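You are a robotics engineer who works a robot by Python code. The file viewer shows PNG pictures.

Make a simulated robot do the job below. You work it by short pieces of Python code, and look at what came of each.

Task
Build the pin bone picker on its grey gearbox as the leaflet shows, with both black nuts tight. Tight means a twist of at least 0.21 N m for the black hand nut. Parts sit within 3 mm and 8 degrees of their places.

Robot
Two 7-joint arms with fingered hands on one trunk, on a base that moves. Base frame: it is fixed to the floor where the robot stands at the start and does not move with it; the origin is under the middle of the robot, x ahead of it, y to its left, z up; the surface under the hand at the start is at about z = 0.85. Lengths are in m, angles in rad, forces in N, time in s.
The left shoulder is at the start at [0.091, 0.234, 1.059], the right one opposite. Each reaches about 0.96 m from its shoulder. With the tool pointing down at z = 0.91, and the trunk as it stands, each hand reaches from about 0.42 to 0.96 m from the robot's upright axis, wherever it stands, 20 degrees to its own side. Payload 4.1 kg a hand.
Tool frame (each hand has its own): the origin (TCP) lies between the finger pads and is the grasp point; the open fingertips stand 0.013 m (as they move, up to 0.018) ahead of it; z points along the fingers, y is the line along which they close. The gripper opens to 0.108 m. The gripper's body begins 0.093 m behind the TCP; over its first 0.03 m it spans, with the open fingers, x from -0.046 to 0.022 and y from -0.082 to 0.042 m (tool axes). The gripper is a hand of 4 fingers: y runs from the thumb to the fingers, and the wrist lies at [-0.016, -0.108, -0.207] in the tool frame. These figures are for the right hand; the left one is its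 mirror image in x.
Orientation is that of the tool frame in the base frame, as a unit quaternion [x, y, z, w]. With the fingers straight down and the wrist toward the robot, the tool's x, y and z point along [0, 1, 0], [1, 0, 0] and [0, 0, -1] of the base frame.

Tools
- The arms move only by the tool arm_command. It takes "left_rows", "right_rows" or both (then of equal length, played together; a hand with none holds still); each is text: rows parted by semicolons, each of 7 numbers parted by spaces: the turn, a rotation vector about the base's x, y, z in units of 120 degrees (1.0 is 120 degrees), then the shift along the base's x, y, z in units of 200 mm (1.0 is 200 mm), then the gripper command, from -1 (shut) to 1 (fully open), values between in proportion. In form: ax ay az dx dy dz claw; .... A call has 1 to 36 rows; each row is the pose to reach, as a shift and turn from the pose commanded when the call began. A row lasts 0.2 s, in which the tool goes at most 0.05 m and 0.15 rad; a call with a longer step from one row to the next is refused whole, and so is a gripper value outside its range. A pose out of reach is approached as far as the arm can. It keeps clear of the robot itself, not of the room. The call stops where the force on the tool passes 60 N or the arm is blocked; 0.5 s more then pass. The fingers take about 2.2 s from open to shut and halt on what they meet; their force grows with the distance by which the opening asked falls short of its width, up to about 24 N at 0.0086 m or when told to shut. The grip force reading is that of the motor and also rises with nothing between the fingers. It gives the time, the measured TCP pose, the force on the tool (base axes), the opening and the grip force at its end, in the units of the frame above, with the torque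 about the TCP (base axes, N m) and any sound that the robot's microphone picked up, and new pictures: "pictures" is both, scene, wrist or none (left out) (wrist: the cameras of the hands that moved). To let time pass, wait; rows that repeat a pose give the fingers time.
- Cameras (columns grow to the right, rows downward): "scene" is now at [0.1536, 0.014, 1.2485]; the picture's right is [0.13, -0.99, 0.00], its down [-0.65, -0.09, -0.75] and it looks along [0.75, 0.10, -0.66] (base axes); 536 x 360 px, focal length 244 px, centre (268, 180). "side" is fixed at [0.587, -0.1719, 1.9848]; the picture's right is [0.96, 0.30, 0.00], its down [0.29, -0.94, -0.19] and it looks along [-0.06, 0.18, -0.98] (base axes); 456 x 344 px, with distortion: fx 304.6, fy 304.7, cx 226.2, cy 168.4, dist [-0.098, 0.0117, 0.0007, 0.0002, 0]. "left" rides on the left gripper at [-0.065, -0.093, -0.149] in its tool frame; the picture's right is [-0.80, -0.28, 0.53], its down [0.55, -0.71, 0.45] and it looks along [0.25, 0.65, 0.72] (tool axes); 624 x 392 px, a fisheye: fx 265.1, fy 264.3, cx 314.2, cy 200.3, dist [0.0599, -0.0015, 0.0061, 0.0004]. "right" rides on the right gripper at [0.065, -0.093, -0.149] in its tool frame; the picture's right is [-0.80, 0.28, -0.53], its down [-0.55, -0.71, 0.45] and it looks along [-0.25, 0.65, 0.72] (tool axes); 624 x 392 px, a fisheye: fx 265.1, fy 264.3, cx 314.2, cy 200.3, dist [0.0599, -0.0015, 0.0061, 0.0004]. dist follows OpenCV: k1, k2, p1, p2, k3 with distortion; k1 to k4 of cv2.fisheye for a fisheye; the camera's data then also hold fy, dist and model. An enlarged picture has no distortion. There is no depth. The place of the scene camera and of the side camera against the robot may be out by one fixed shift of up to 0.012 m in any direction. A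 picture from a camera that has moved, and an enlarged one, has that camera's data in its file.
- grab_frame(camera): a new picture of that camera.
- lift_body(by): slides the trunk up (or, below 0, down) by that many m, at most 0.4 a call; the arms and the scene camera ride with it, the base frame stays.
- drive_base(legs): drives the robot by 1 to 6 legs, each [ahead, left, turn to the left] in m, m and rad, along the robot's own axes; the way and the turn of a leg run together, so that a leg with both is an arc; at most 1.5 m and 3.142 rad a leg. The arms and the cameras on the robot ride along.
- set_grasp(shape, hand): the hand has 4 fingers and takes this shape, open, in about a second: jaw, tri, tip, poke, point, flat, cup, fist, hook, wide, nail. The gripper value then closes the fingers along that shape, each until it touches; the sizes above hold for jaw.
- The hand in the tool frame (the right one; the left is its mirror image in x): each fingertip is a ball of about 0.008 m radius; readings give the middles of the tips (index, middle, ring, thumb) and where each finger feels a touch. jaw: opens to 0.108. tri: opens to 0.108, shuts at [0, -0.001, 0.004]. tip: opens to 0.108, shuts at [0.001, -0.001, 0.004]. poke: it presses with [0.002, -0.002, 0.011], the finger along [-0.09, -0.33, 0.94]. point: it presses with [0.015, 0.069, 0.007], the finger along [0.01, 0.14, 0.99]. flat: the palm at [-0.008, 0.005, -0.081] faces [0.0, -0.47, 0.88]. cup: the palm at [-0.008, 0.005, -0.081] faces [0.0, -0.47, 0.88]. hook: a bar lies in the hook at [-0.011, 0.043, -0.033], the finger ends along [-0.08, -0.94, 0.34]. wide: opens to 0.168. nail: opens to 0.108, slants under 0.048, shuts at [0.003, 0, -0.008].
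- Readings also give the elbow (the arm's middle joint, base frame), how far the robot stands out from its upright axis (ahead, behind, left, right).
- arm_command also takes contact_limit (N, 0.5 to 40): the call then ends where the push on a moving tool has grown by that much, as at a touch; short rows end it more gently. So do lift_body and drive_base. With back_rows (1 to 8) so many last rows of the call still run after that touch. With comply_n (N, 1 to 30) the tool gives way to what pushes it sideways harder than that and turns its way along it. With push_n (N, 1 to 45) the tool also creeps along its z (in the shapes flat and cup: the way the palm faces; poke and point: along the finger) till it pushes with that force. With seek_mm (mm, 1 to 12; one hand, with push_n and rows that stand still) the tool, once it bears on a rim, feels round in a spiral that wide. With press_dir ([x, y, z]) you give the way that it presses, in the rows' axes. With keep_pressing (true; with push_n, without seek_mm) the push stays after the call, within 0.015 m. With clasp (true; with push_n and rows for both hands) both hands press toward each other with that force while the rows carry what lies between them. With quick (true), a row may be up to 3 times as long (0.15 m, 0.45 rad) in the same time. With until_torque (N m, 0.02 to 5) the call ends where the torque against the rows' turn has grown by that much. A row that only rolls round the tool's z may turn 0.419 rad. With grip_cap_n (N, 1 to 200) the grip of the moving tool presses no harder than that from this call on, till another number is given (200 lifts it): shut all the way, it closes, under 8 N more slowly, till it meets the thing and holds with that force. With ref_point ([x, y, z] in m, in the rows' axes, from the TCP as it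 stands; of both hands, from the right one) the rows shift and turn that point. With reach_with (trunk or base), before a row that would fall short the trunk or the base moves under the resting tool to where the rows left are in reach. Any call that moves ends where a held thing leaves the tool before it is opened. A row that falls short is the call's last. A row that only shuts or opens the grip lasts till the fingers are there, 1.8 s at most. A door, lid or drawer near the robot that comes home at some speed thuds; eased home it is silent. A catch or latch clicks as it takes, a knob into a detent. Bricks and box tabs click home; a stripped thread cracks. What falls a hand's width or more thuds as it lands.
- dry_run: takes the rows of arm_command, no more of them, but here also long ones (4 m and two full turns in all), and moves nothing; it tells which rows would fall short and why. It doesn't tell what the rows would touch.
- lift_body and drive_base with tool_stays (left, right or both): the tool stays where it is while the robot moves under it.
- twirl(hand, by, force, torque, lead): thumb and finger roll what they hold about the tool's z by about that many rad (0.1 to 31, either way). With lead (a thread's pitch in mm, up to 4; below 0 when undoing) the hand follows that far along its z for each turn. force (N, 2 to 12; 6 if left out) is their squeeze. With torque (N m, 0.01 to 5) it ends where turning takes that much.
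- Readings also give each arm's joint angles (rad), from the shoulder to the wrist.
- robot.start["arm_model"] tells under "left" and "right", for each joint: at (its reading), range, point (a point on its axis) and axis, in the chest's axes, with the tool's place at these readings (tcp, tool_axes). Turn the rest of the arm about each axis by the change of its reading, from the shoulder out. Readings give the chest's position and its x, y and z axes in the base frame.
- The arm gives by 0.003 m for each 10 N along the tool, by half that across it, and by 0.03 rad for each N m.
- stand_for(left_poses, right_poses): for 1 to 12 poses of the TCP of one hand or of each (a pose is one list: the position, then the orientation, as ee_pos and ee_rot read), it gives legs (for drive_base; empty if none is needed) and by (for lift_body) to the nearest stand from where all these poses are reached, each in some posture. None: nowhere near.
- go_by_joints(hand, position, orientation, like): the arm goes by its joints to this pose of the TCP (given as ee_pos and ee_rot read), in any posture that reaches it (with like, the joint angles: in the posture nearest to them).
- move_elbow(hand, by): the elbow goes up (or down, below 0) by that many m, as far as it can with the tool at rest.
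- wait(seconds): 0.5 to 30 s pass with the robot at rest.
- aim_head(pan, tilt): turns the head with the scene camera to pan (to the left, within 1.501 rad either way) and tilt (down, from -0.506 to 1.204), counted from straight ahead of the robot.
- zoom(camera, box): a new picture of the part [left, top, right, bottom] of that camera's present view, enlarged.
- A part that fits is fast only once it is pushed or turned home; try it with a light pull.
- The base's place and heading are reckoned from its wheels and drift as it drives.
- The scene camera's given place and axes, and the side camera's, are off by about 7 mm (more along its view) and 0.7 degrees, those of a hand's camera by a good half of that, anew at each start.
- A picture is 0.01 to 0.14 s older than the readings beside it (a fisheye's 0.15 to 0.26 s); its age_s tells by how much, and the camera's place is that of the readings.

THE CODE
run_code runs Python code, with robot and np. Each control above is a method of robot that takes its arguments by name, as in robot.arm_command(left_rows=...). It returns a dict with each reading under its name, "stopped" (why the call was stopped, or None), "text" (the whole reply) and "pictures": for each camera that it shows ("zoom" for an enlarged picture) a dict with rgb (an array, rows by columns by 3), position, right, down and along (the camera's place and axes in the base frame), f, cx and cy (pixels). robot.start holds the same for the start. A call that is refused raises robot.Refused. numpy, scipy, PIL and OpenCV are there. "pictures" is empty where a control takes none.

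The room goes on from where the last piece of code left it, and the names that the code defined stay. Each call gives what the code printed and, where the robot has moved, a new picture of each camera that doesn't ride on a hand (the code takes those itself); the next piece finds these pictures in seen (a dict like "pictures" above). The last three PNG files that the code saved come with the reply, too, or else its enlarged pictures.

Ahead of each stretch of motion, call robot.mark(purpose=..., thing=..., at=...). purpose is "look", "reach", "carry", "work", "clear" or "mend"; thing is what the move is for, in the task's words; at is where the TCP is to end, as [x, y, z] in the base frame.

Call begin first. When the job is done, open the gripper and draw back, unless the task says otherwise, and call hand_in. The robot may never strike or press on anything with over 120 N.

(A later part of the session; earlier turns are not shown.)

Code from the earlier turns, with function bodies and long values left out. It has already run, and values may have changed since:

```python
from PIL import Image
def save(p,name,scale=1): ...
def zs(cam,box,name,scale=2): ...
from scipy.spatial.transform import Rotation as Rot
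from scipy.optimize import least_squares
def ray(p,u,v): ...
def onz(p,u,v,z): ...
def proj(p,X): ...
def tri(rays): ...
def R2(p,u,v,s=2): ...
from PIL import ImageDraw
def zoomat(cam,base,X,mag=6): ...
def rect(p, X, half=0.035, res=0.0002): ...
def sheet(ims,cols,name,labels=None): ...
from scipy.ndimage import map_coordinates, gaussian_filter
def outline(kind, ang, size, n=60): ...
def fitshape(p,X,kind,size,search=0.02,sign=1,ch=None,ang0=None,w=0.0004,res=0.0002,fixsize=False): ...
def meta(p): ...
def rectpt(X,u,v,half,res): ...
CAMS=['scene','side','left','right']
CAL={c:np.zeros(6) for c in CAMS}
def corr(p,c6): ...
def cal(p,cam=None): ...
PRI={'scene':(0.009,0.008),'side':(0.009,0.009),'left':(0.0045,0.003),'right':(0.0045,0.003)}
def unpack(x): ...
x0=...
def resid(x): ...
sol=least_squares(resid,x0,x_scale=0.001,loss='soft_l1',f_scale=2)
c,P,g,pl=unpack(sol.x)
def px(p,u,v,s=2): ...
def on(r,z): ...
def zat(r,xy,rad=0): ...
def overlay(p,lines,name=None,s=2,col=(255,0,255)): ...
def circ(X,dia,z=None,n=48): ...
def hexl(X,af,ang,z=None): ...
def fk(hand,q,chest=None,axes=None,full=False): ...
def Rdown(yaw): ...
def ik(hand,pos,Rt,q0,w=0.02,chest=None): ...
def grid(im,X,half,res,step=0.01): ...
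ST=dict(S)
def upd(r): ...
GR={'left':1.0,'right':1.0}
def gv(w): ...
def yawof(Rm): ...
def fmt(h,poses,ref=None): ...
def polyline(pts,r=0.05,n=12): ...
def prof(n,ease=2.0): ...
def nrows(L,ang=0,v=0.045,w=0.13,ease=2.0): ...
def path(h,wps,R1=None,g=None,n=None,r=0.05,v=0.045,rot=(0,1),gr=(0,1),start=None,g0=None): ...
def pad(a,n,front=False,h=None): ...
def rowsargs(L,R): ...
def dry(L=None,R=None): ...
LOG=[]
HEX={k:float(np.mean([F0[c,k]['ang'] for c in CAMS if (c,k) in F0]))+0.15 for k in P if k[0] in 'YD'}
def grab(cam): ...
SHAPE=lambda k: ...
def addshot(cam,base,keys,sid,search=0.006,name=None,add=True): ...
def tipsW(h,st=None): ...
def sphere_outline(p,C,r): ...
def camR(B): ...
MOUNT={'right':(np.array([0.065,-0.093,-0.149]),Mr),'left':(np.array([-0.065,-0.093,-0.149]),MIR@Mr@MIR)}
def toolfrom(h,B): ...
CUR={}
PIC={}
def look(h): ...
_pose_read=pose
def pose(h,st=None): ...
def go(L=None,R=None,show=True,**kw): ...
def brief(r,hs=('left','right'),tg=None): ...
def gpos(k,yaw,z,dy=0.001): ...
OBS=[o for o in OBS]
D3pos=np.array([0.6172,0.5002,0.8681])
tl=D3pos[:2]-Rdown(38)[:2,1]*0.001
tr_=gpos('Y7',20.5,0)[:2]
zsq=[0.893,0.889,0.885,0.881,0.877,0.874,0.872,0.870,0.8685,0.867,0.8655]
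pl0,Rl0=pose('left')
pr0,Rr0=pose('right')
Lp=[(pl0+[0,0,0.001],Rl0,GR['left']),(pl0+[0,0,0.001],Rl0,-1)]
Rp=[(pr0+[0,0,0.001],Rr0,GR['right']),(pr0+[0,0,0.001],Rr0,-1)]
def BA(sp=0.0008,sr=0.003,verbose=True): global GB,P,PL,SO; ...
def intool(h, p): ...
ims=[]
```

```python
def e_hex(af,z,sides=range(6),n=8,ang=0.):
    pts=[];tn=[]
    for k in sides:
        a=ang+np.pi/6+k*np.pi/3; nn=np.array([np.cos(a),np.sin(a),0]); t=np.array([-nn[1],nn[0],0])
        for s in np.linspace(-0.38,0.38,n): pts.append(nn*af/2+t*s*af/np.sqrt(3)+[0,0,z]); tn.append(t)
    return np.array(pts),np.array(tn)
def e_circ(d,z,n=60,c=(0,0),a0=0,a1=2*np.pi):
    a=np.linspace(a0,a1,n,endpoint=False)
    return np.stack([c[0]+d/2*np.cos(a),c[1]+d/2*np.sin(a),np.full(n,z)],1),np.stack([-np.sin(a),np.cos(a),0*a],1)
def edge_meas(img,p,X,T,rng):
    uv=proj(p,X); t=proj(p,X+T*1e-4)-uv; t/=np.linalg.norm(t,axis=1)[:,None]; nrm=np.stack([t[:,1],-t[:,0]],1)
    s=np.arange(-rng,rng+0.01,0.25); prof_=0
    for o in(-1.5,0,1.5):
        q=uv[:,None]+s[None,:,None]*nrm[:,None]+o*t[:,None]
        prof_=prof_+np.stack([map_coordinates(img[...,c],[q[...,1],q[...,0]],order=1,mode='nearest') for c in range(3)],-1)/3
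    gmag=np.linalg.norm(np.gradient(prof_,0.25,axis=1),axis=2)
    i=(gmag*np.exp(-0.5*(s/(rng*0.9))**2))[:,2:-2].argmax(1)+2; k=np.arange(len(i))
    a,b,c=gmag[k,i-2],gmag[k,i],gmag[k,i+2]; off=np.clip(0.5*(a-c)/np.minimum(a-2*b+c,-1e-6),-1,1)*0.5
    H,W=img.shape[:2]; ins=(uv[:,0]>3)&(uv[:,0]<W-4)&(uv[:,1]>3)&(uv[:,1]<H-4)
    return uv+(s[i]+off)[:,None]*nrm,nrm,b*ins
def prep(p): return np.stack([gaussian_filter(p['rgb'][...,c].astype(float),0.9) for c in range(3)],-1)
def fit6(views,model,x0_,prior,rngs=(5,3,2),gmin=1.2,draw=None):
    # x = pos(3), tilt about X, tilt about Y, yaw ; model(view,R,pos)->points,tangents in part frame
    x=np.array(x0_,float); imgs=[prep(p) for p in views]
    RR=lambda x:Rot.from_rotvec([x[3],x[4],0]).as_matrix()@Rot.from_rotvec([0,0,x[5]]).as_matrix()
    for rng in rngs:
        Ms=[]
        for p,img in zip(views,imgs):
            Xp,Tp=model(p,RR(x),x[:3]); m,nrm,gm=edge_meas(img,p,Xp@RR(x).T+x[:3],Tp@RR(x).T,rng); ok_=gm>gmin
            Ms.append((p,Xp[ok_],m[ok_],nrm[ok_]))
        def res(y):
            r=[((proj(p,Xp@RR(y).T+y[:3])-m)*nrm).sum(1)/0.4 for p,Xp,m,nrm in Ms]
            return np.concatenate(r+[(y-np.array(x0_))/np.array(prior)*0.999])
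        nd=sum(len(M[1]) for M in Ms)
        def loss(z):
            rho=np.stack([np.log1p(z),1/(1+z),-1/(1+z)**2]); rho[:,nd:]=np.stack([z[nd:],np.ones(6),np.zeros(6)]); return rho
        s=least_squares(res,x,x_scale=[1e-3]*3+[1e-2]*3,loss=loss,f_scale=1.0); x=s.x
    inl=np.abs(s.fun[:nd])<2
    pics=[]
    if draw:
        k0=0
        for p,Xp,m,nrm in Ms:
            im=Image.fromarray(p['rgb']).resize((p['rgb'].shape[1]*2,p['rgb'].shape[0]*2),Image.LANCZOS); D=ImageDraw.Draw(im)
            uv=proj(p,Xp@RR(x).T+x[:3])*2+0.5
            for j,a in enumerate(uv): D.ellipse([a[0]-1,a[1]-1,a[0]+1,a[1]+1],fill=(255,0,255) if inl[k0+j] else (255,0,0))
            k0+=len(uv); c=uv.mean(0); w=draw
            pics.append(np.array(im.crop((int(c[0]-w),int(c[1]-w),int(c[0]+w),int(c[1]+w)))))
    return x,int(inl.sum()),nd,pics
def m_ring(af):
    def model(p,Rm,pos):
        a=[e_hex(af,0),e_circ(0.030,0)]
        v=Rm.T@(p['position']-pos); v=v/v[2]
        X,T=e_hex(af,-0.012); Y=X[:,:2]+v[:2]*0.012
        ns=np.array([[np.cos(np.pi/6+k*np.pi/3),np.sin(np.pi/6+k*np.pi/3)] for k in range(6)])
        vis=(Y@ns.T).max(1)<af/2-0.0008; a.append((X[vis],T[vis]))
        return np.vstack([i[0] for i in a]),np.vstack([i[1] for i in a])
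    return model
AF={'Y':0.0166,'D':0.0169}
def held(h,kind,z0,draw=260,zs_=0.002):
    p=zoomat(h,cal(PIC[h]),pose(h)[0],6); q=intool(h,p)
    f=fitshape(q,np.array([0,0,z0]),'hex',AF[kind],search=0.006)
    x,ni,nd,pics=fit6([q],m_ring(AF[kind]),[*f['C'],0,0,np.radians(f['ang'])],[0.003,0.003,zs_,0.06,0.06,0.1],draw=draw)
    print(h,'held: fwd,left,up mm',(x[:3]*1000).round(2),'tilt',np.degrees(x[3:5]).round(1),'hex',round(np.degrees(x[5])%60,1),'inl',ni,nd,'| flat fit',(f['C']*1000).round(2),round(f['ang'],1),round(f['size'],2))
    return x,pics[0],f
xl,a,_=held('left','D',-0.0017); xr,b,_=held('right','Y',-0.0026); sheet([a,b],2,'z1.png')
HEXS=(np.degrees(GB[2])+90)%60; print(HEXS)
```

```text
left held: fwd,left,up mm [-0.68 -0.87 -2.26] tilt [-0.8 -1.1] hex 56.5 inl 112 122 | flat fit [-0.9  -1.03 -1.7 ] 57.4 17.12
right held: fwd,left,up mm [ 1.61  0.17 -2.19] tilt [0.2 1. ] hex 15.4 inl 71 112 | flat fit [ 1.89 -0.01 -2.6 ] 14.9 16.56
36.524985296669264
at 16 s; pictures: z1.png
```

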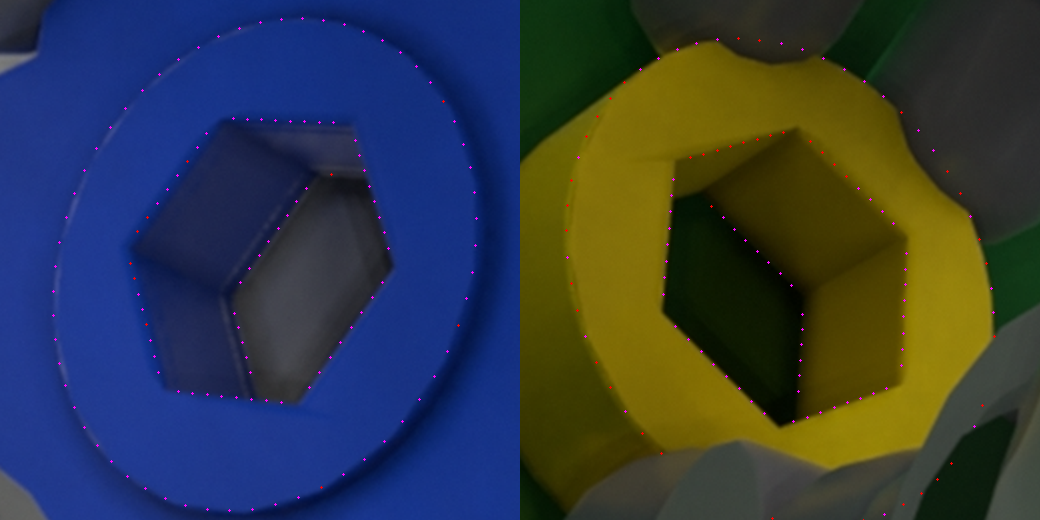

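```python
CMD={'left':(np.array([0.6182,0.4995,0.8680]),Rdown(37.8)),'right':(np.array([0.5711,0.1575,0.8682]),Rdown(20.45))}
def pose(h,st=None):
    return _pose_read(h,st) if st is not None else CMD[h]
def go(L=None,R=None,show=True,**kw):
    r=robot.arm_command(**rowsargs(L,R),**kw); upd(r); LOG.append({k:v for k,v in r.items() if k!='pictures'})
    look('left'); look('right')
    for h,a in(('left',L),('right',R)):
        if not a: continue
        GR[h]=a[-1][2]
        if r['stopped'] or 'push_n' in kw or 'comply_n' in kw:
            # nearest point on the rows' line to where the tool is
            pts=np.array([CMD[h][0]]+[b[0] for b in a]); Rs=[CMD[h][1]]+[b[1] for b in a]; m=CUR[h][0]; best=None
            for i in range(len(a)):
                d=pts[i+1]-pts[i]; t=0 if d@d<1e-12 else np.clip((m-pts[i])@d/(d@d),0,1); q=pts[i]+t*d; e=np.linalg.norm(q-m)
                if best is None or e<best[0]: best=(e,q,Rot.from_rotvec(t*Rot.from_matrix(Rs[i+1]@Rs[i].T).as_rotvec()).as_matrix()@Rs[i])
            CMD[h]=(best[1],best[2]) if best[0]<0.004 else CUR[h]
        else: CMD[h]=(np.array(a[-1][0],float),a[-1][1])
    if show: brief(r,[h for h,a in(('left',L),('right',R)) if a])
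    return r
def brief(r,hs=('left','right')):
    print('t',r.get('time_s'),'stopped:',r['stopped'],'chest z',r['chest position'][2])
    for h in hs:
        p,Rm=CUR[h]
        print(h,p,'vs cmd',((p-CMD[h][0])*1000).round(1),'yaw %.1f (%.1f) tilt'%(yawof(Rm),yawof(CMD[h][1])),np.degrees(Rm[:2,2]).round(2),'F',r.get(h+'_mean force',r[h+'_force']),'M',r[h+'_moment'],'w',r[h+'_width'],'gf',r[h+'_grasp_force'],'elb',np.round(r[h+'_elbow'],2))
    known=('time_s','left_','right_','trunk t','robot x','stands out','chest','head pan','left joints allow','right joints allow','stopped in')
    for ln in r['text'].split('\n'):
        if not ln.startswith(known) or 'touch' in ln: print('  >',ln)
def tcp_for(x,yaw,xy,z):
    # TCP pose that puts the held part's bottom centre over xy ; x = in-hand fit (fwd,left,up,...)
    a=np.radians(yaw); f=np.array([np.cos(a),np.sin(a)]); l=np.array([-f[1],f[0]])
    return np.r_[np.array(xy[:2])-x[0]*f-x[1]*l,z]
def yaw_for(hexin,near): return near+((HEXS-hexin-near+30)%60-30)
yr=yaw_for(15.1,20); yl=yaw_for(57,30); print(yr,yl)
pr=pose('right')[0]; pl=pose('left')[0]
tg=tcp_for(xr,yr,P['SB'],1.021)
Rp=path('right',[pr+[0,0,0.09],[0.575,-0.04,1.05],tg+[0,0,0.03],tg],yr,r=[0.06,0.08,0.025],rot=(0.15,0.85))
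Lp=path('left',[pl+[0,0,0.10],[0.56,0.10,1.05]],yl,n=len(Rp),r=0.08,rot=(0.15,0.85))
Rp=Rp+[Rp[-1]]
print(len(Rp)); d=dry(Lp,Rp)
if 'every row is in reach' in d['text']:
    robot.mark(purpose='carry',thing='yellow spacer',at=[float(tg[0]),float(tg[1]),0.94])
    r=go(Lp,Rp)
    save(PIC['right'],'z1.png',2); save(zoomat('right',cal(PIC['right']),P['SB']+[-0.01,0.01,0],3),'z2.png',2)
    SC=grab('scene'); save(zoomat('scene',cal(SC),P['SB']+[0,0,0.01],6),'z3.png',2)
```

```text
21.424985296669263 39.524985296669264
15
every row is in reach
left fingertips at the last pose, as now bent (base frame): [[0.589, 0.114, 1.045], [0.577, 0.128, 1.046], [0.536, 0.116, 1.112], [0.531, 0.081, 1.047]]
right fingertips at the last pose, as now bent (base frame): [[0.613, -0.231, 1.016], [0.62, -0.249, 1.016], [0.603, -0.275, 1.085], [0.58, -0.256, 1.017]]
t 20.3 stopped: None chest z 1.042
left [0.5605 0.1012 1.0495] vs cmd [ 0.5  1.2 -0.5] yaw 39.5 (39.5) tilt [-0.08  0.29] F [0.2, -1.2, 0.0] M [-0.01, 0.0, 0.04] w 0.0469 gf 10.0 elb [0.37 0.37 1.29]
right [ 0.6004 -0.2463  1.0206] vs cmd [ 1.2  0.4 -0.4] yaw 21.6 (21.4) tilt [-0.09 -0.15] F [0.1, 0.5, -0.4] M [0.01, -0.02, -0.02] w 0.0217 gf 9.7 elb [ 0.3  -0.55  1.13]
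  > left_touch: [[-0.009, 0.0258, 0.0038], [0.0071, 0.0253, 0.0044], -, [0.0023, -0.0282, 0.0041]]
  > right_touch: [[0.0064, 0.0123, 0.004], [-0.0057, 0.0127, 0.0043], -, [0.0001, -0.0152, 0.0028]]
at 20 s; pictures: scene, side, z1.png, z2.png, z3.png
```

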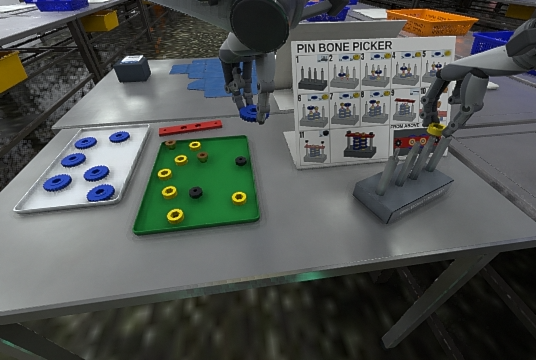

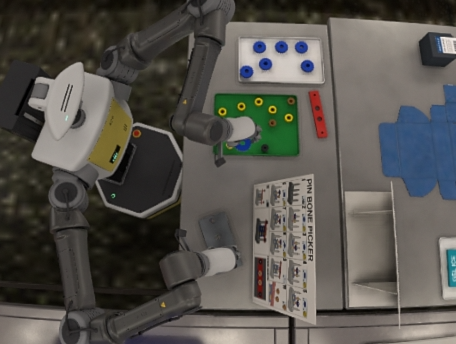

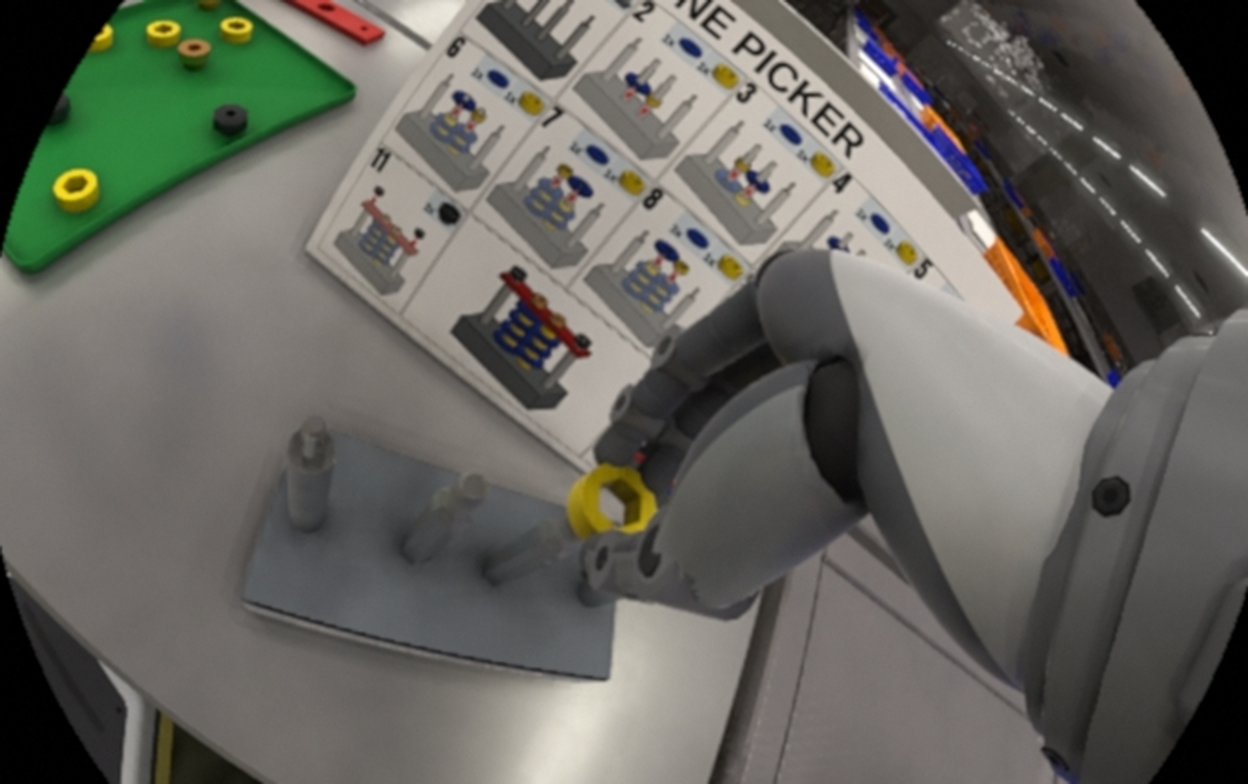

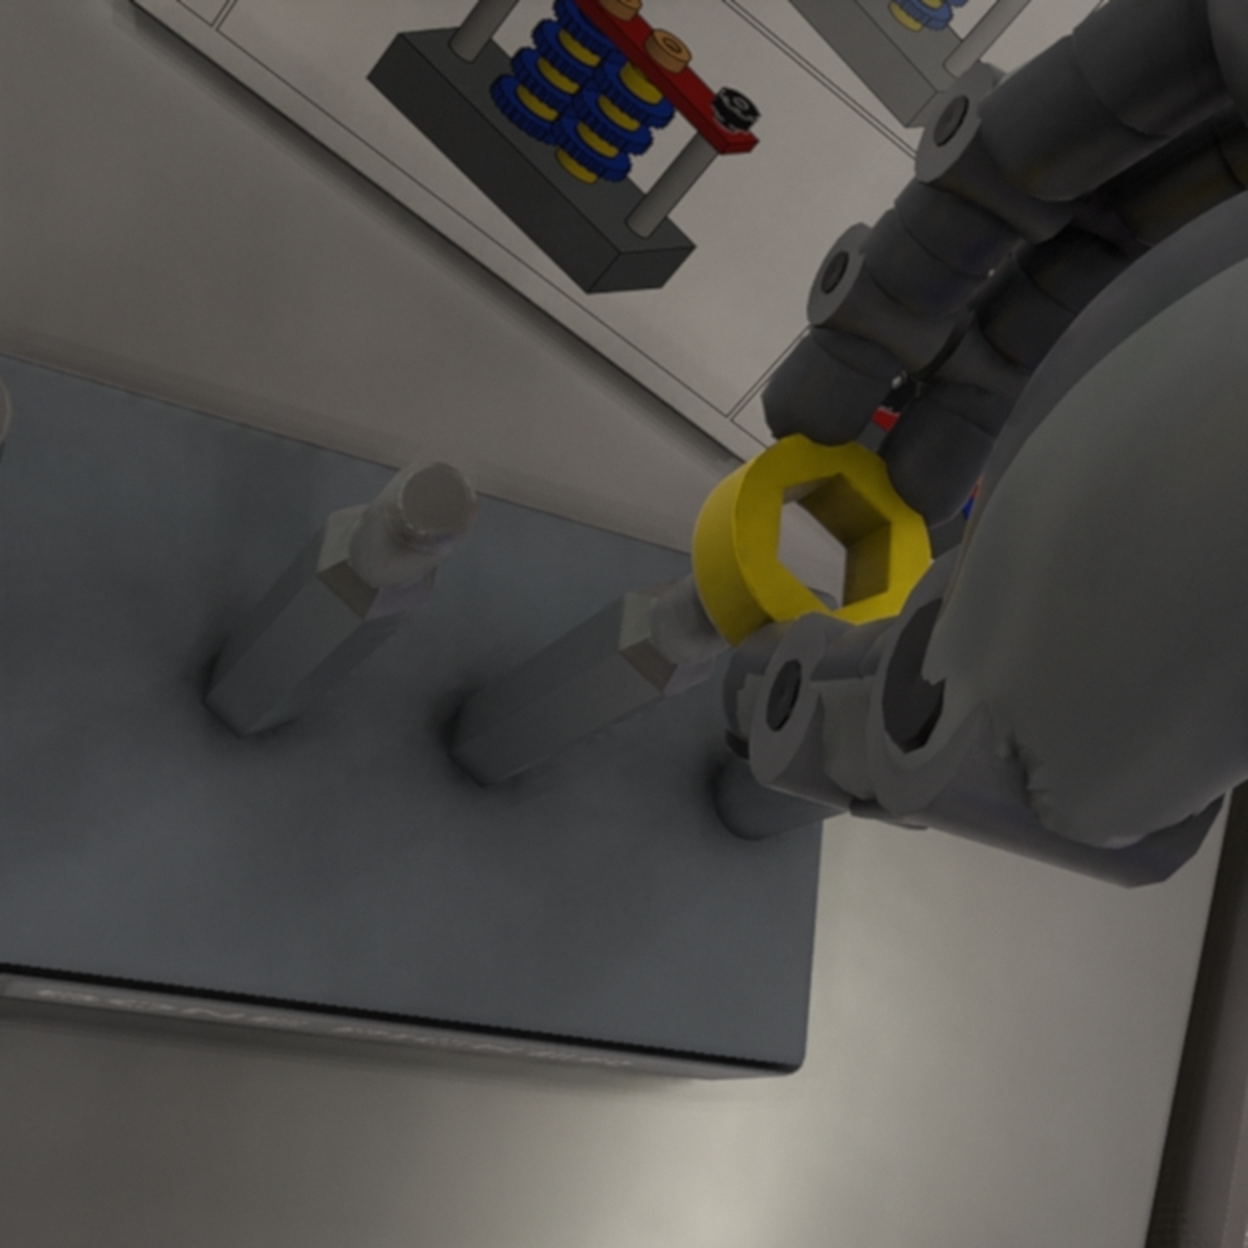

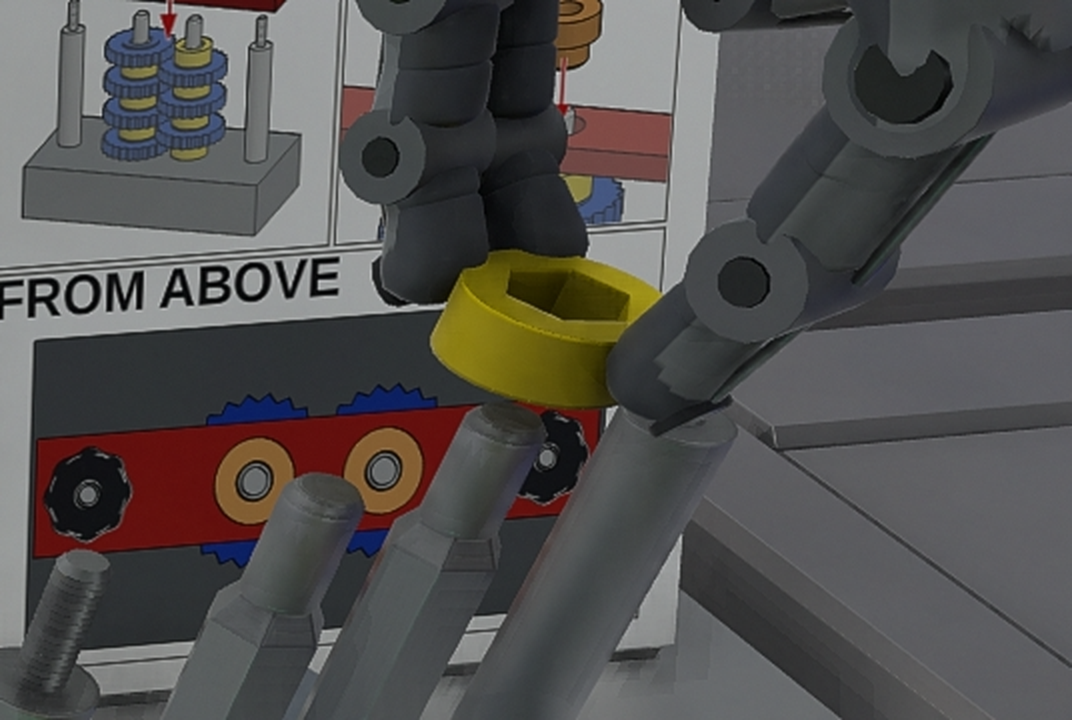

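```python
GS={'T1':-0.08,'SA':-0.0225,'SB':0.0225,'T2':0.08}
def e_sil(cx,d,z0,z1,cp,n):
    v=cp[:2]-np.array([cx,0]); D=np.linalg.norm(v); v/=D; t=np.array([-v[1],v[0]]); s=d/2/D
    out=[]
    for sg in(-1,1):
        q=np.array([cx,0])+d/2*(v*s+sg*t*np.sqrt(1-s*s)); out+=[[q[0],q[1],z] for z in np.linspace(z0,z1,n)]
    return np.array(out),np.tile([0,0,1.],(2*n,1))
def e_hexsil(cx,z0,z1,cp,n):
    V=np.array([[cx+0.016/np.sqrt(3)*np.cos(a),0.016/np.sqrt(3)*np.sin(a)] for a in np.radians(30+60*np.arange(6))])
    v=np.array([cx,0])-cp[:2]; w=V-cp[:2]; ang=np.arctan2(v[0]*w[:,1]-v[1]*w[:,0],w@v)
    out=[[V[i,0],V[i,1],z] for i in(ang.argmin(),ang.argmax()) for z in np.linspace(z0,z1,n)]
    return np.array(out),np.tile([0,0,1.],(2*n,1))
GM=dict(zsh=-0.0172,ztt=0.0047,zhex=-0.0245,zb=-0.1037)
def m_gear(keys,stack=0):
    def model(p,Rm,pos):
        cp=Rm.T@(p['position']-pos); a=[]
        for k in keys:
            cx=GS[k]
            if k[0]=='S':
                a+=[e_circ(0.0095,0,24,(cx,0)),e_sil(cx,0.012,-0.004,-0.017,cp,8)]
                lo=GM['zb']+0.012*stack+0.015
                if lo<-0.035: a.append(e_hexsil(cx,-0.027,lo,cp,int((-0.027-lo)/0.004)+1))
            else:
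                a+=[e_circ(0.0065,GM['ztt'],16,(cx,0)),e_circ(0.018,GM['zsh'],36,(cx,0)),e_sil(cx,0.018,-0.021,-0.09,cp,18)]
        return np.vstack([i[0] for i in a]),np.vstack([i[1] for i in a])
    return model
def gear0(): return np.array([GB[0],GB[1],GB[5],0,0,GB[2]])
def gfit(cam,B,keys,stack=0,draw=None,rngs=(9,5,3,2),prior=(0.002,0.002,0.002,0.002,0.002,0.004),x0_=None):
    views=[cal(zoomat(cam,cal(B),P[k]-[0,0,0.012],6)) for k in keys]
    mods=[m_gear([k],stack) for k in keys]
    for v,m in zip(views,mods): v['model_fn']=m
    x,ni,nd,pics=fit6(views,lambda p,Rm,pos:p['model_fn'](p,Rm,pos),gear0() if x0_ is None else x0_,prior,rngs=rngs,gmin=0.7,draw=draw)
    d=x-gear0(); print(cam,'gear d mm',(d[:3]*1000).round(2),'deg',np.degrees(d[3:]).round(2),'inl',ni,nd)
    return x,pics
xg_s,ps=gfit('scene',SC,['T1','SA','SB','T2'],draw=250)
xg_r,pr_=gfit('right',PIC['right'],['T1','SA','SB'],draw=250)
sheet(ps,2,'z1.png'); sheet(pr_,2,'z2.png')
xr,b,_=held('right','Y',-0.0026); xl,a,_=held('left','D',-0.0017); sheet([a,b],2,'z3.png')
```

```text
scene gear d mm [ 1.73 -1.33 -1.15] deg [ 0.    0.05 -0.  ] inl 224 298
right gear d mm [-1.14  1.08  0.85] deg [ 0.09  0.03 -0.  ] inl 149 213
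right held: fwd,left,up mm [ 1.36 -0.03 -2.63] tilt [-0.8 -0.6] hex 15.3 inl 79 108 | flat fit [ 1.6  -0.97 -2.6 ] 15.6 15.48
left held: fwd,left,up mm [-0.51 -2.12 -2.46] tilt [ 0.5 -1.3] hex 56.7 inl 110 123 | flat fit [-0.76 -2.4  -1.7 ] 57.9 16.79
at 20 s; pictures: z1.png, z2.png, z3.png
```

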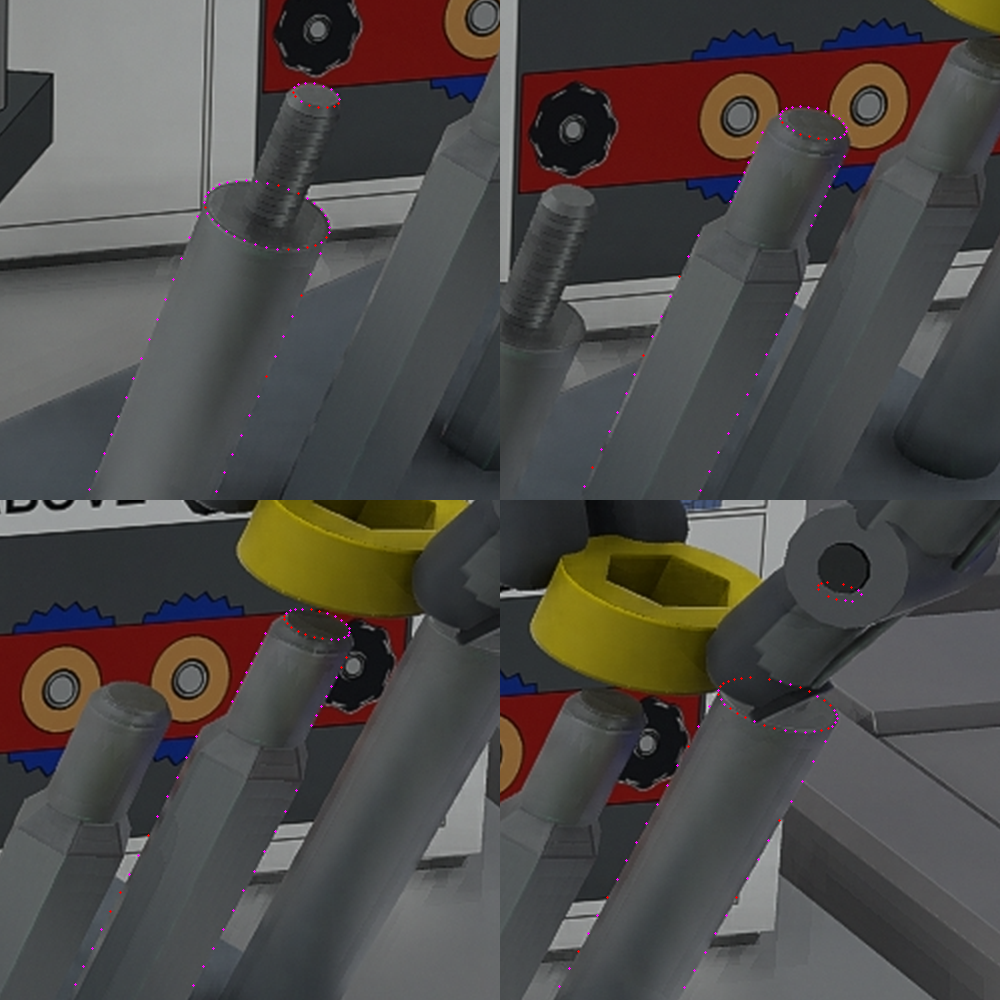

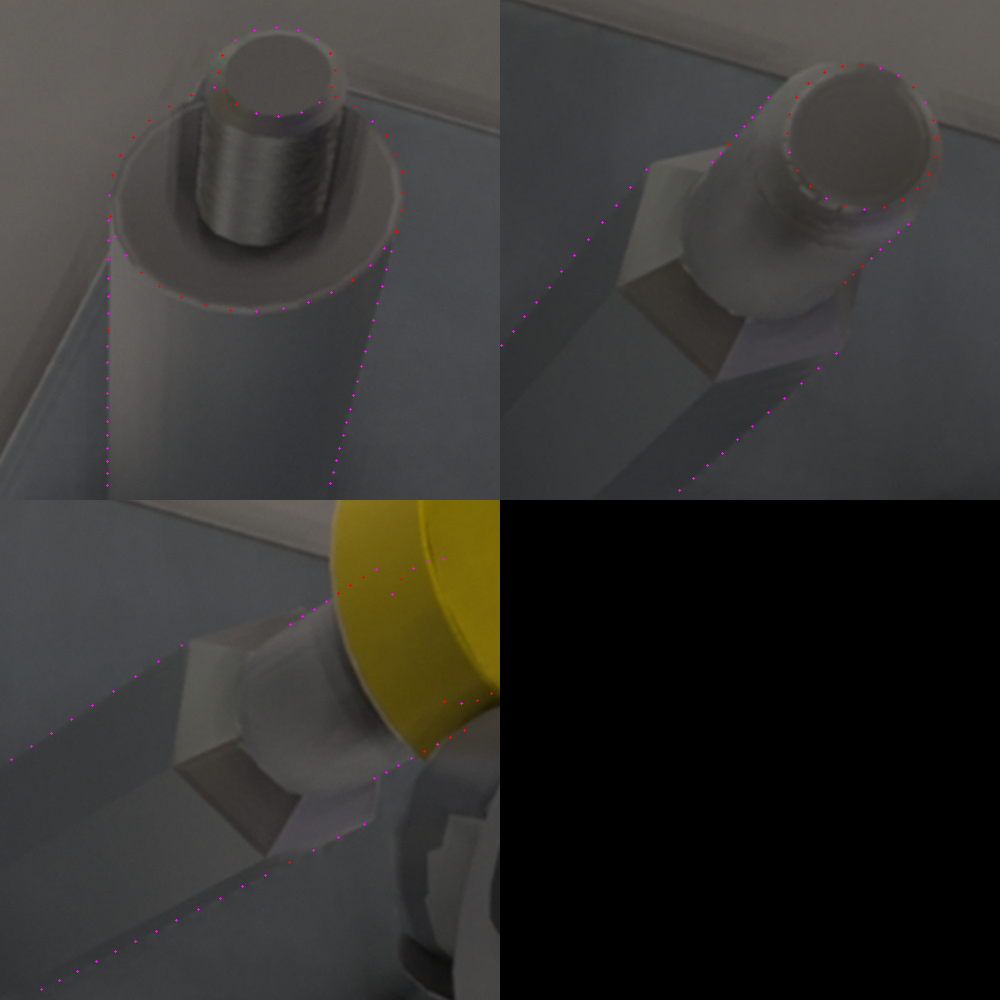

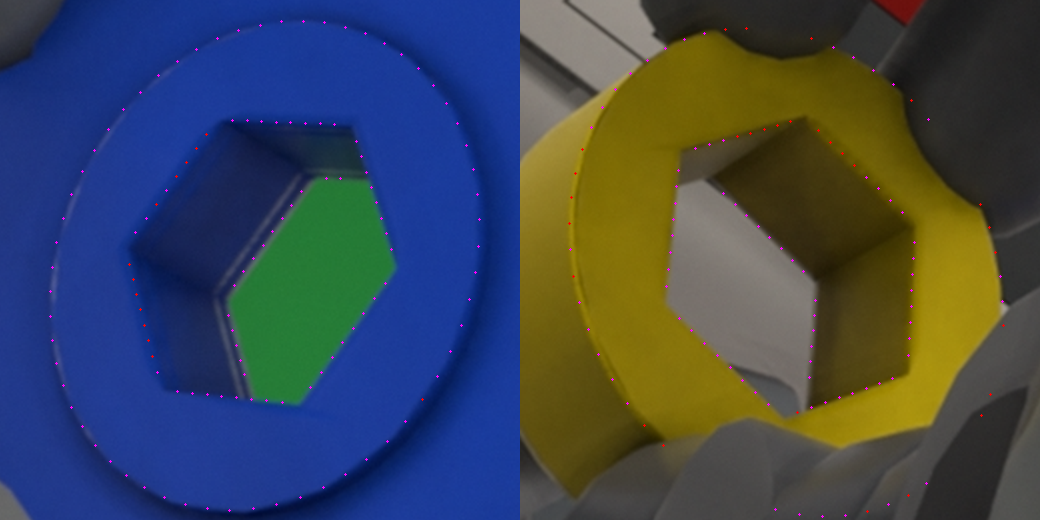

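```python
AT=np.array([[0,1,0],[1,0,0],[0,0,-1.]])
def RRx(x): return Rot.from_rotvec([x[3],x[4],0]).as_matrix()@Rot.from_rotvec([0,0,x[5]]).as_matrix()
def gpoint(xg,k,z=0): return xg[:3]+RRx(xg)@np.array([GS[k],0,z])
def partW(h,x):
    p,Rm=CUR[h]; M=Rm@AT; return p+M@x[:3],M@RRx(x)
def m_ring_side(af,od=0.030,th=0.012):
    def model(p,Rm,pos):
        cp=Rm.T@(p['position']-pos); a0=np.arctan2(cp[1],cp[0])
        a=[e_hex(af,0),e_circ(od,0)]
        if th: a+=[e_circ(od,-th,30,(0,0),a0-1.5,a0+1.5),e_sil(0,od,-0.002,-th+0.002,cp,6)]
        return np.vstack([i[0] for i in a]),np.vstack([i[1] for i in a])
    return model
def align(h,kind,k,keys,stack,z0=-0.0024,pics=True):
    x,a,f=held(h,kind,z0)
    xg,pg=gfit(h,PIC[h],keys,stack,draw=260)
    C,Rp_=partW(h,x); bot=C-Rp_[:,2]*0.012; mid=C-Rp_[:,2]*0.006
    S_=gpoint(xg,k); d=S_-mid
    ang=np.degrees(np.arctan2(Rp_[1,0],Rp_[0,0])); dy=((np.degrees(xg[5])+90-ang)+30)%60-30
    print('hand: shift needed mm',(d[:2]*1000).round(2),'gap mm',round((bot[2]-S_[2])*1000,1),'turn deg',round(dy,1),'part tilt',np.degrees(Rp_[:2,2]).round(1))
    SCn=grab('scene'); xs,_=gfit('scene',SCn,['T1','SA','SB','T2'],stack)
    q=cal(zoomat('scene',cal(SCn),C,6)); C0=C-gpoint(xg,k)+gpoint(xs,k)
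    y,ni,nd,ps=fit6([q],m_ring_side(AF[kind],th=0.012 if kind=='Y' else 0),[*C0,0,0,np.radians(ang)],[0.003,0.003,0.0005,0.03,0.03,0.05],rngs=(6,4,2),draw=260)
    mid2=y[:3]-RRx(y)[:,2]*0.006; d2=gpoint(xs,k)-mid2
    print('scene: shift needed mm',(d2[:2]*1000).round(2),'dz',round((y[2]-C0[2])*1000,2),'turn',round(((np.degrees(xs[5])+90-np.degrees(y[5]))+30)%60-30,1),'tilt',np.degrees(RRx(y)[:2,2]).round(1),'inl',ni,nd)
    if pics: sheet([a,ps[0]]+pg[:2],2,'z1.png')
    return d[:2],dy,bot[2]-S_[2],d2[:2],x
d,dy,gap,d2,xr=align('right','Y','SB',['T1','SA','SB'],0)
```

```text
right held: fwd,left,up mm [ 1.2   0.07 -2.41] tilt [-0.9 -0.2] hex 15.2 inl 69 107 | flat fit [ 1.33 -0.61 -2.4 ] 18.5 15.78
right gear d mm [-1.18  1.1  -0.21] deg [ 0.09 -0.01 -0.02] inl 149 213
hand: shift needed mm [-2.05  1.01] gap mm 9.3 turn deg -0.3 part tilt [-0.4  0.9]
scene gear d mm [ 1.66 -1.29 -1.09] deg [-0.01  0.03  0.  ] inl 224 301
scene: shift needed mm [-0.89 -0.11] dz 0.2 turn -0.2 tilt [ 0.8 -0.1] inl 116 142
at 20 s; pictures: z1.png
```

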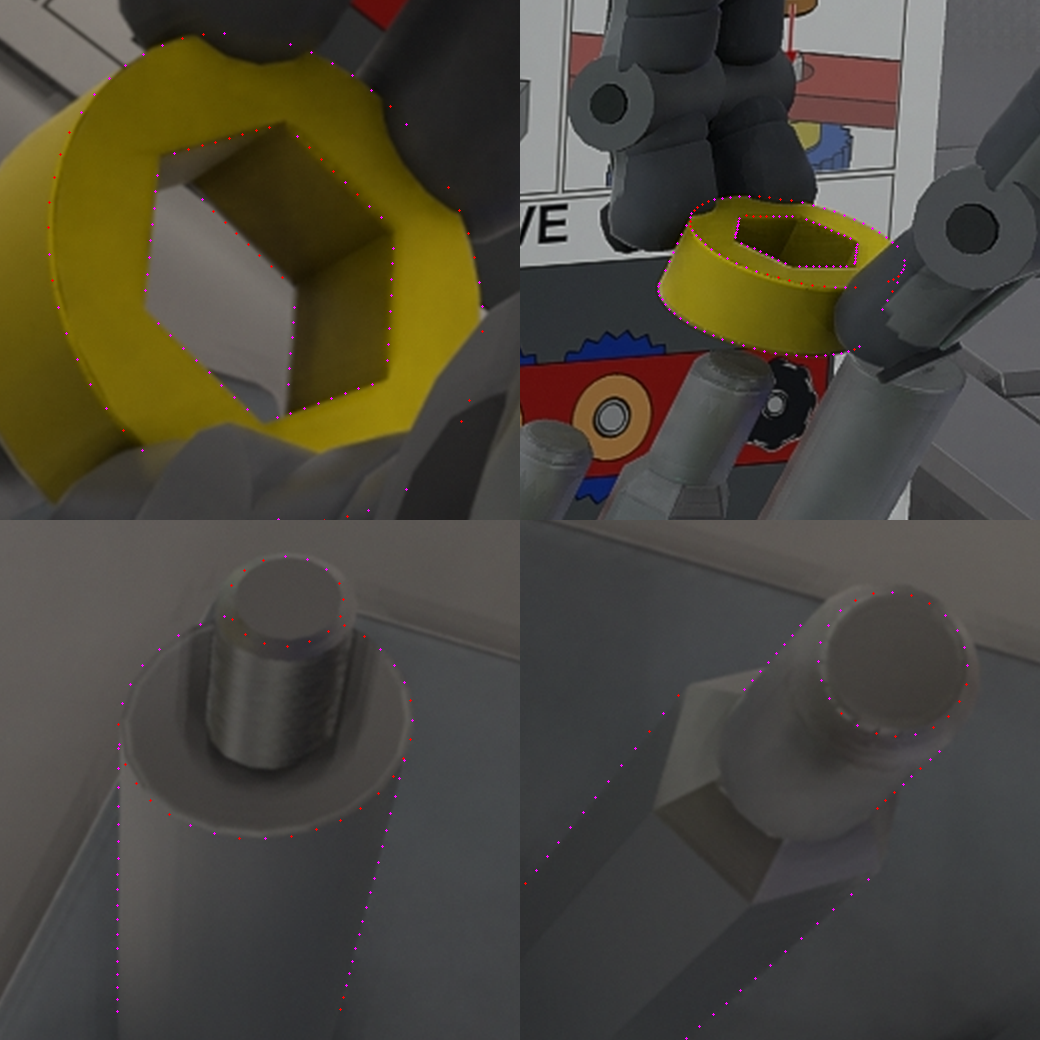

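```python
def down_rows(h,dxy,dyaw,z1,step=0.005,first=0.003):
    p,Rm=pose(h); R1=Rot.from_rotvec([0,0,np.radians(dyaw)]).as_matrix()@Rm
    xy=p[:2]+dxy; n=max(1,int(np.ceil((p[2]-first-z1)/step)))
    return [(np.r_[xy,z],R1,GR[h]) for z in np.linspace(p[2]-first,z1,n+1)]
Rp=down_rows('right',np.array([-0.0021,0.0007]),-0.2,0.930)
r=go(None,Rp,contact_limit=4)
SC=grab('scene'); save(zoomat('scene',cal(SC),[0.6,-0.246,0.97],3),'z1.png',2); save(zoomat('right',cal(PIC['right']),pose('right')[0]+[0,0,0.02],3),'z2.png',1.5)
```

```text
t 23.7 stopped: stopped in row 14 (right hand): the force on the tool changed by as much as was asked; the commanded pose now lies on the row's line, as far along as the tool got chest z 1.042
right [ 0.598  -0.2462  0.9624] vs cmd [ 0.9 -0.2  0. ] yaw 21.5 (21.2) tilt [ 0.01 -0.24] F [2.2, -2.3, -0.1] M [-0.03, 0.02, -0.01] w 0.0228 gf 10.0 elb [ 0.3  -0.55  1.12]
  > left_touch: [[-0.0088, 0.0258, 0.0046], [0.0069, 0.0257, 0.004], -, [0.003, -0.0284, 0.0041]]
  > right_touch: [[0.0067, 0.0127, 0.0038], [-0.0067, 0.0128, 0.0042], -, [0.0004, -0.015, 0.0034]]
at 24 s; pictures: scene, side, z1.png, z2.png
```

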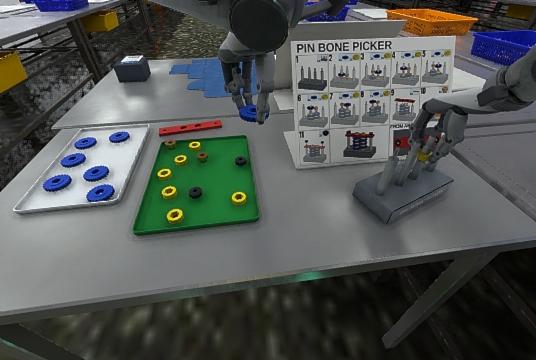

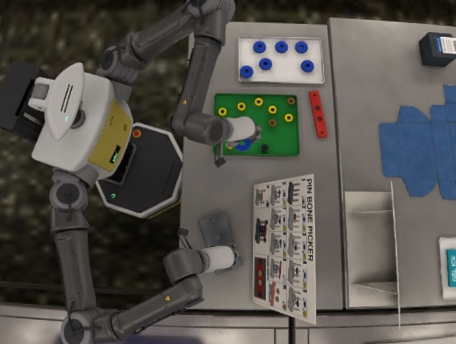

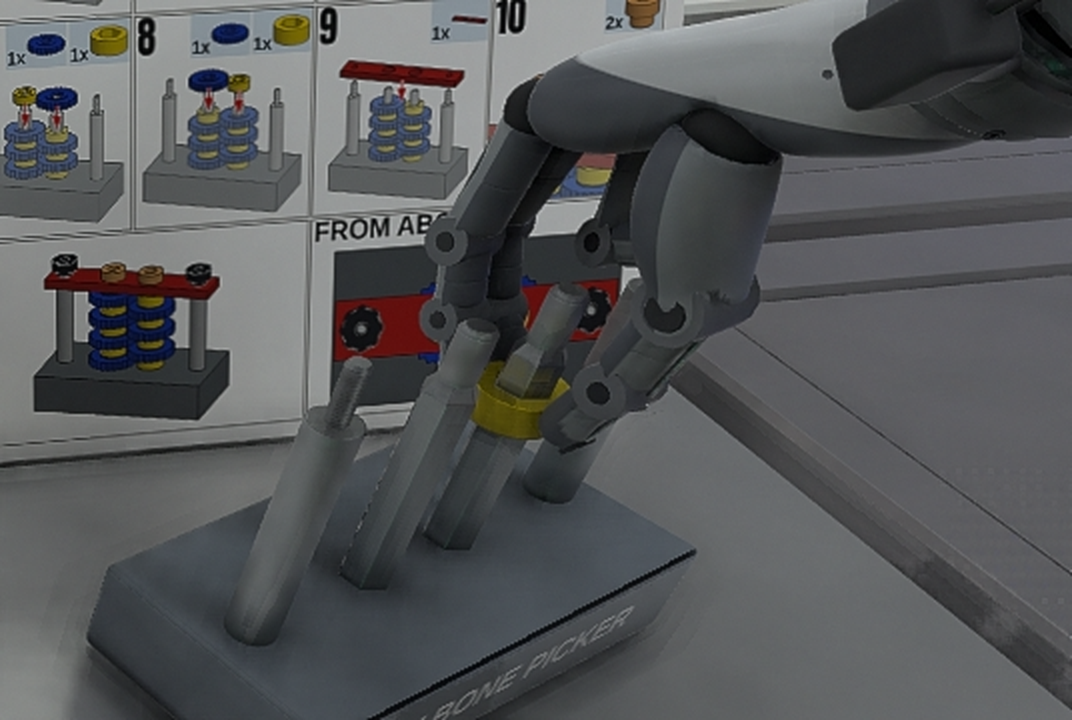

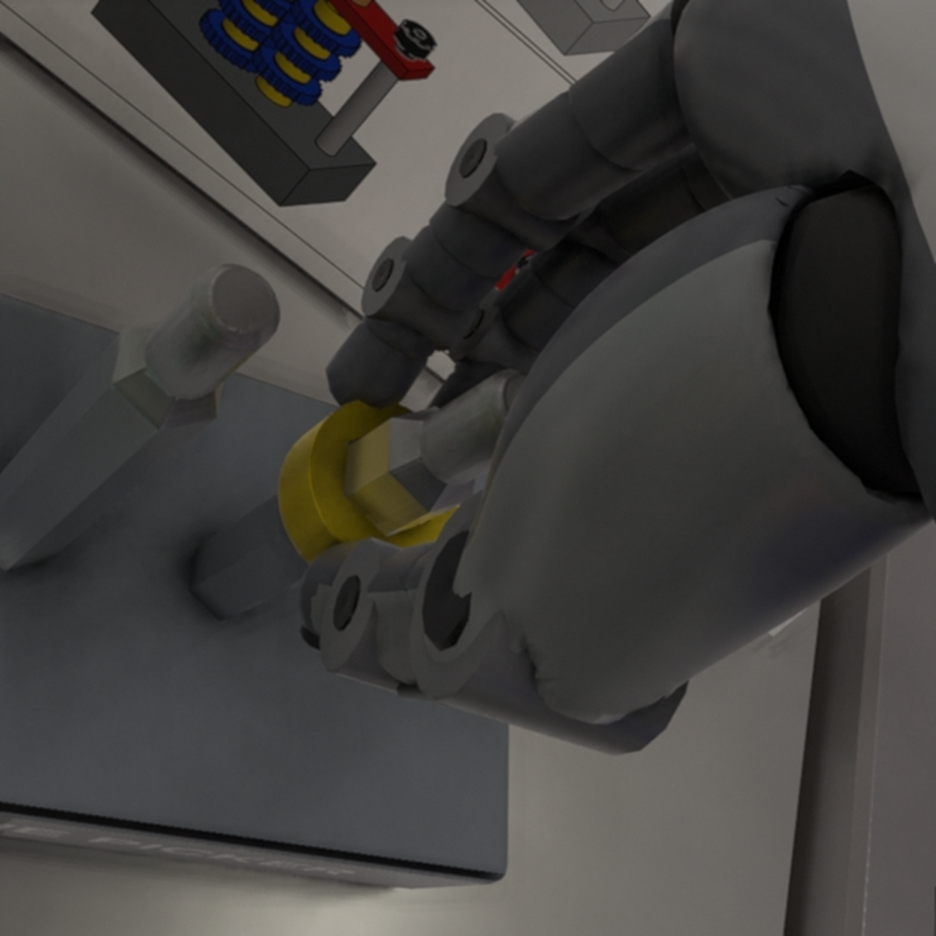

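```python
Rp=down_rows('right',np.array([0.0008,-0.0008]),0,0.930)
r=go(None,Rp,contact_limit=6)
SC=grab('scene'); save(zoomat('scene',cal(SC),[0.6,-0.246,0.96],3),'z1.png',2)
```

```text
t 25.6 stopped: None chest z 1.042
right [ 0.5989 -0.2469  0.9292] vs cmd [ 1.  -0.1 -0.8] yaw 21.7 (21.2) tilt [ 0.06 -0.35] F [0.8, -1.0, 1.0] M [-0.03, -0.02, 0.04] w 0.0227 gf 9.2 elb [ 0.3  -0.56  1.1 ]
  > left_touch: [[-0.0087, 0.0262, 0.0033], [0.0066, 0.0251, 0.0043], -, [0.0028, -0.029, 0.0042]]
  > right_touch: [[0.0065, 0.0123, 0.0036], [-0.0074, 0.0135, 0.0041], -, [-0.0011, -0.0149, 0.0036]]
at 26 s; pictures: scene, side, z1.png
```

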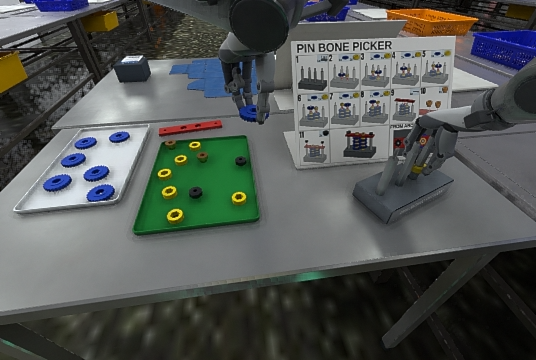

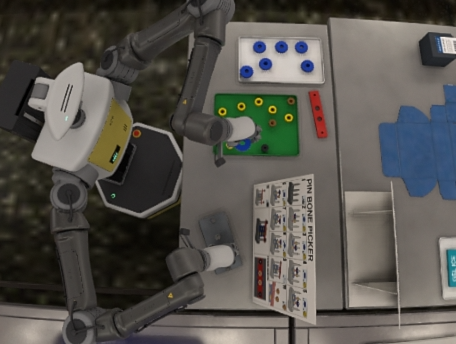

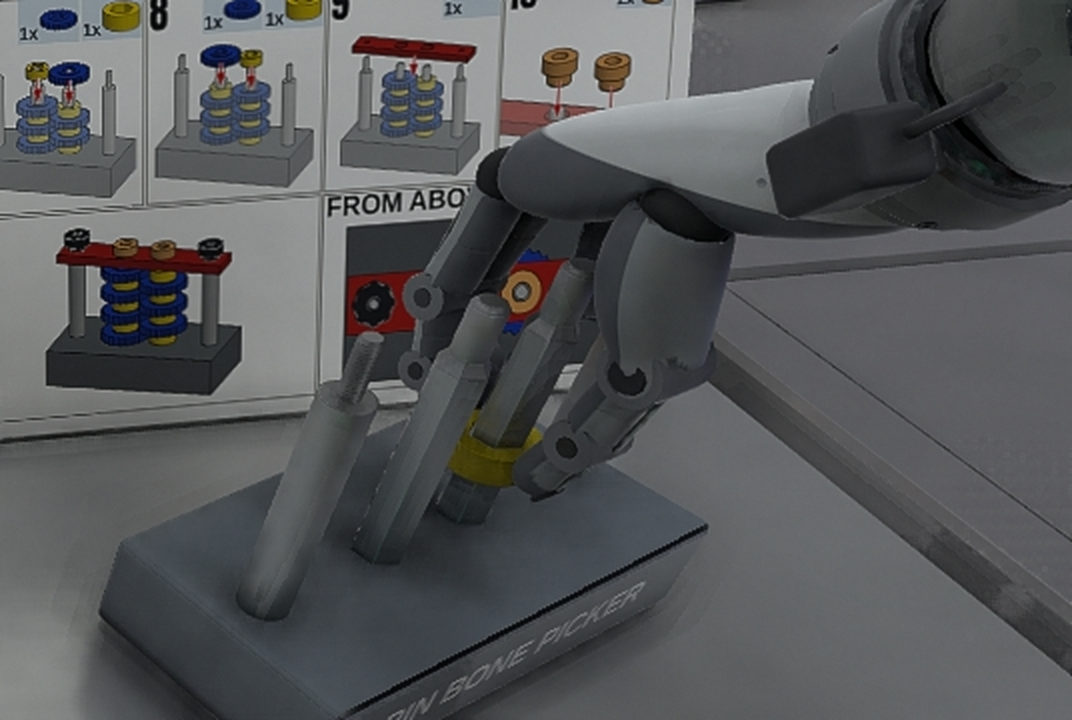

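```python
pr,Rr=pose('right')
robot.mark(purpose='clear',thing='yellow spacer',at=[0.60,-0.48,1.06])
r=go(None,[(pr,Rr,gv(0.044))],show=False)
yl=yaw_for(56.8,30); tg=tcp_for(xl,yl,P['SA'],1.021)
Rp=path('right',[np.r_[pr[:2],1.06],[0.60,-0.48,1.06]],r=0.035)
Lp=path('left',[tg+[0,0,0.03],tg],yl,r=0.025,n=9)
Lp=pad(Lp,len(Lp)+4,front=True,h='left'); Lp=Lp+[Lp[-1]]
print(len(Rp),len(Lp)); d=dry(Lp,Rp)
if 'every row is in reach' in d['text']:
    robot.mark(purpose='carry',thing='blue disc',at=[float(tg[0]),float(tg[1]),0.93])
    r=go(Lp,Rp)
    save(PIC['left'],'z2.png',2)
    SC=grab('scene'); save(zoomat('scene',cal(SC),[0.59,-0.23,0.96],3),'z3.png',2)
    d,dy,gap,d2,xl=align('left','D','SA',['SB','T2','SA'],1)
```

```text
10 14
right hand would fall short: row 7, 8, 9, 10, 11, 12, 13, 14 (row 7: joint 7 at its end (1 is at the shoulder); short by 0.045 m and 0.0 rad; another posture of the arm reaches the last pose; with reach_with the robot looks for a place from which the rows are in reach)
left fingertips at the last pose, as now bent (base frame): [[0.602, -0.195, 1.017], [0.588, -0.182, 1.017], [0.552, -0.189, 1.092], [0.544, -0.227, 1.018]]
right fingertips at the last pose, as now bent (base frame): [[0.624, -0.461, 1.055], [0.631, -0.478, 1.055], [0.604, -0.508, 1.121], [0.573, -0.495, 1.057]]
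at 27 s; pictures: scene, side
```

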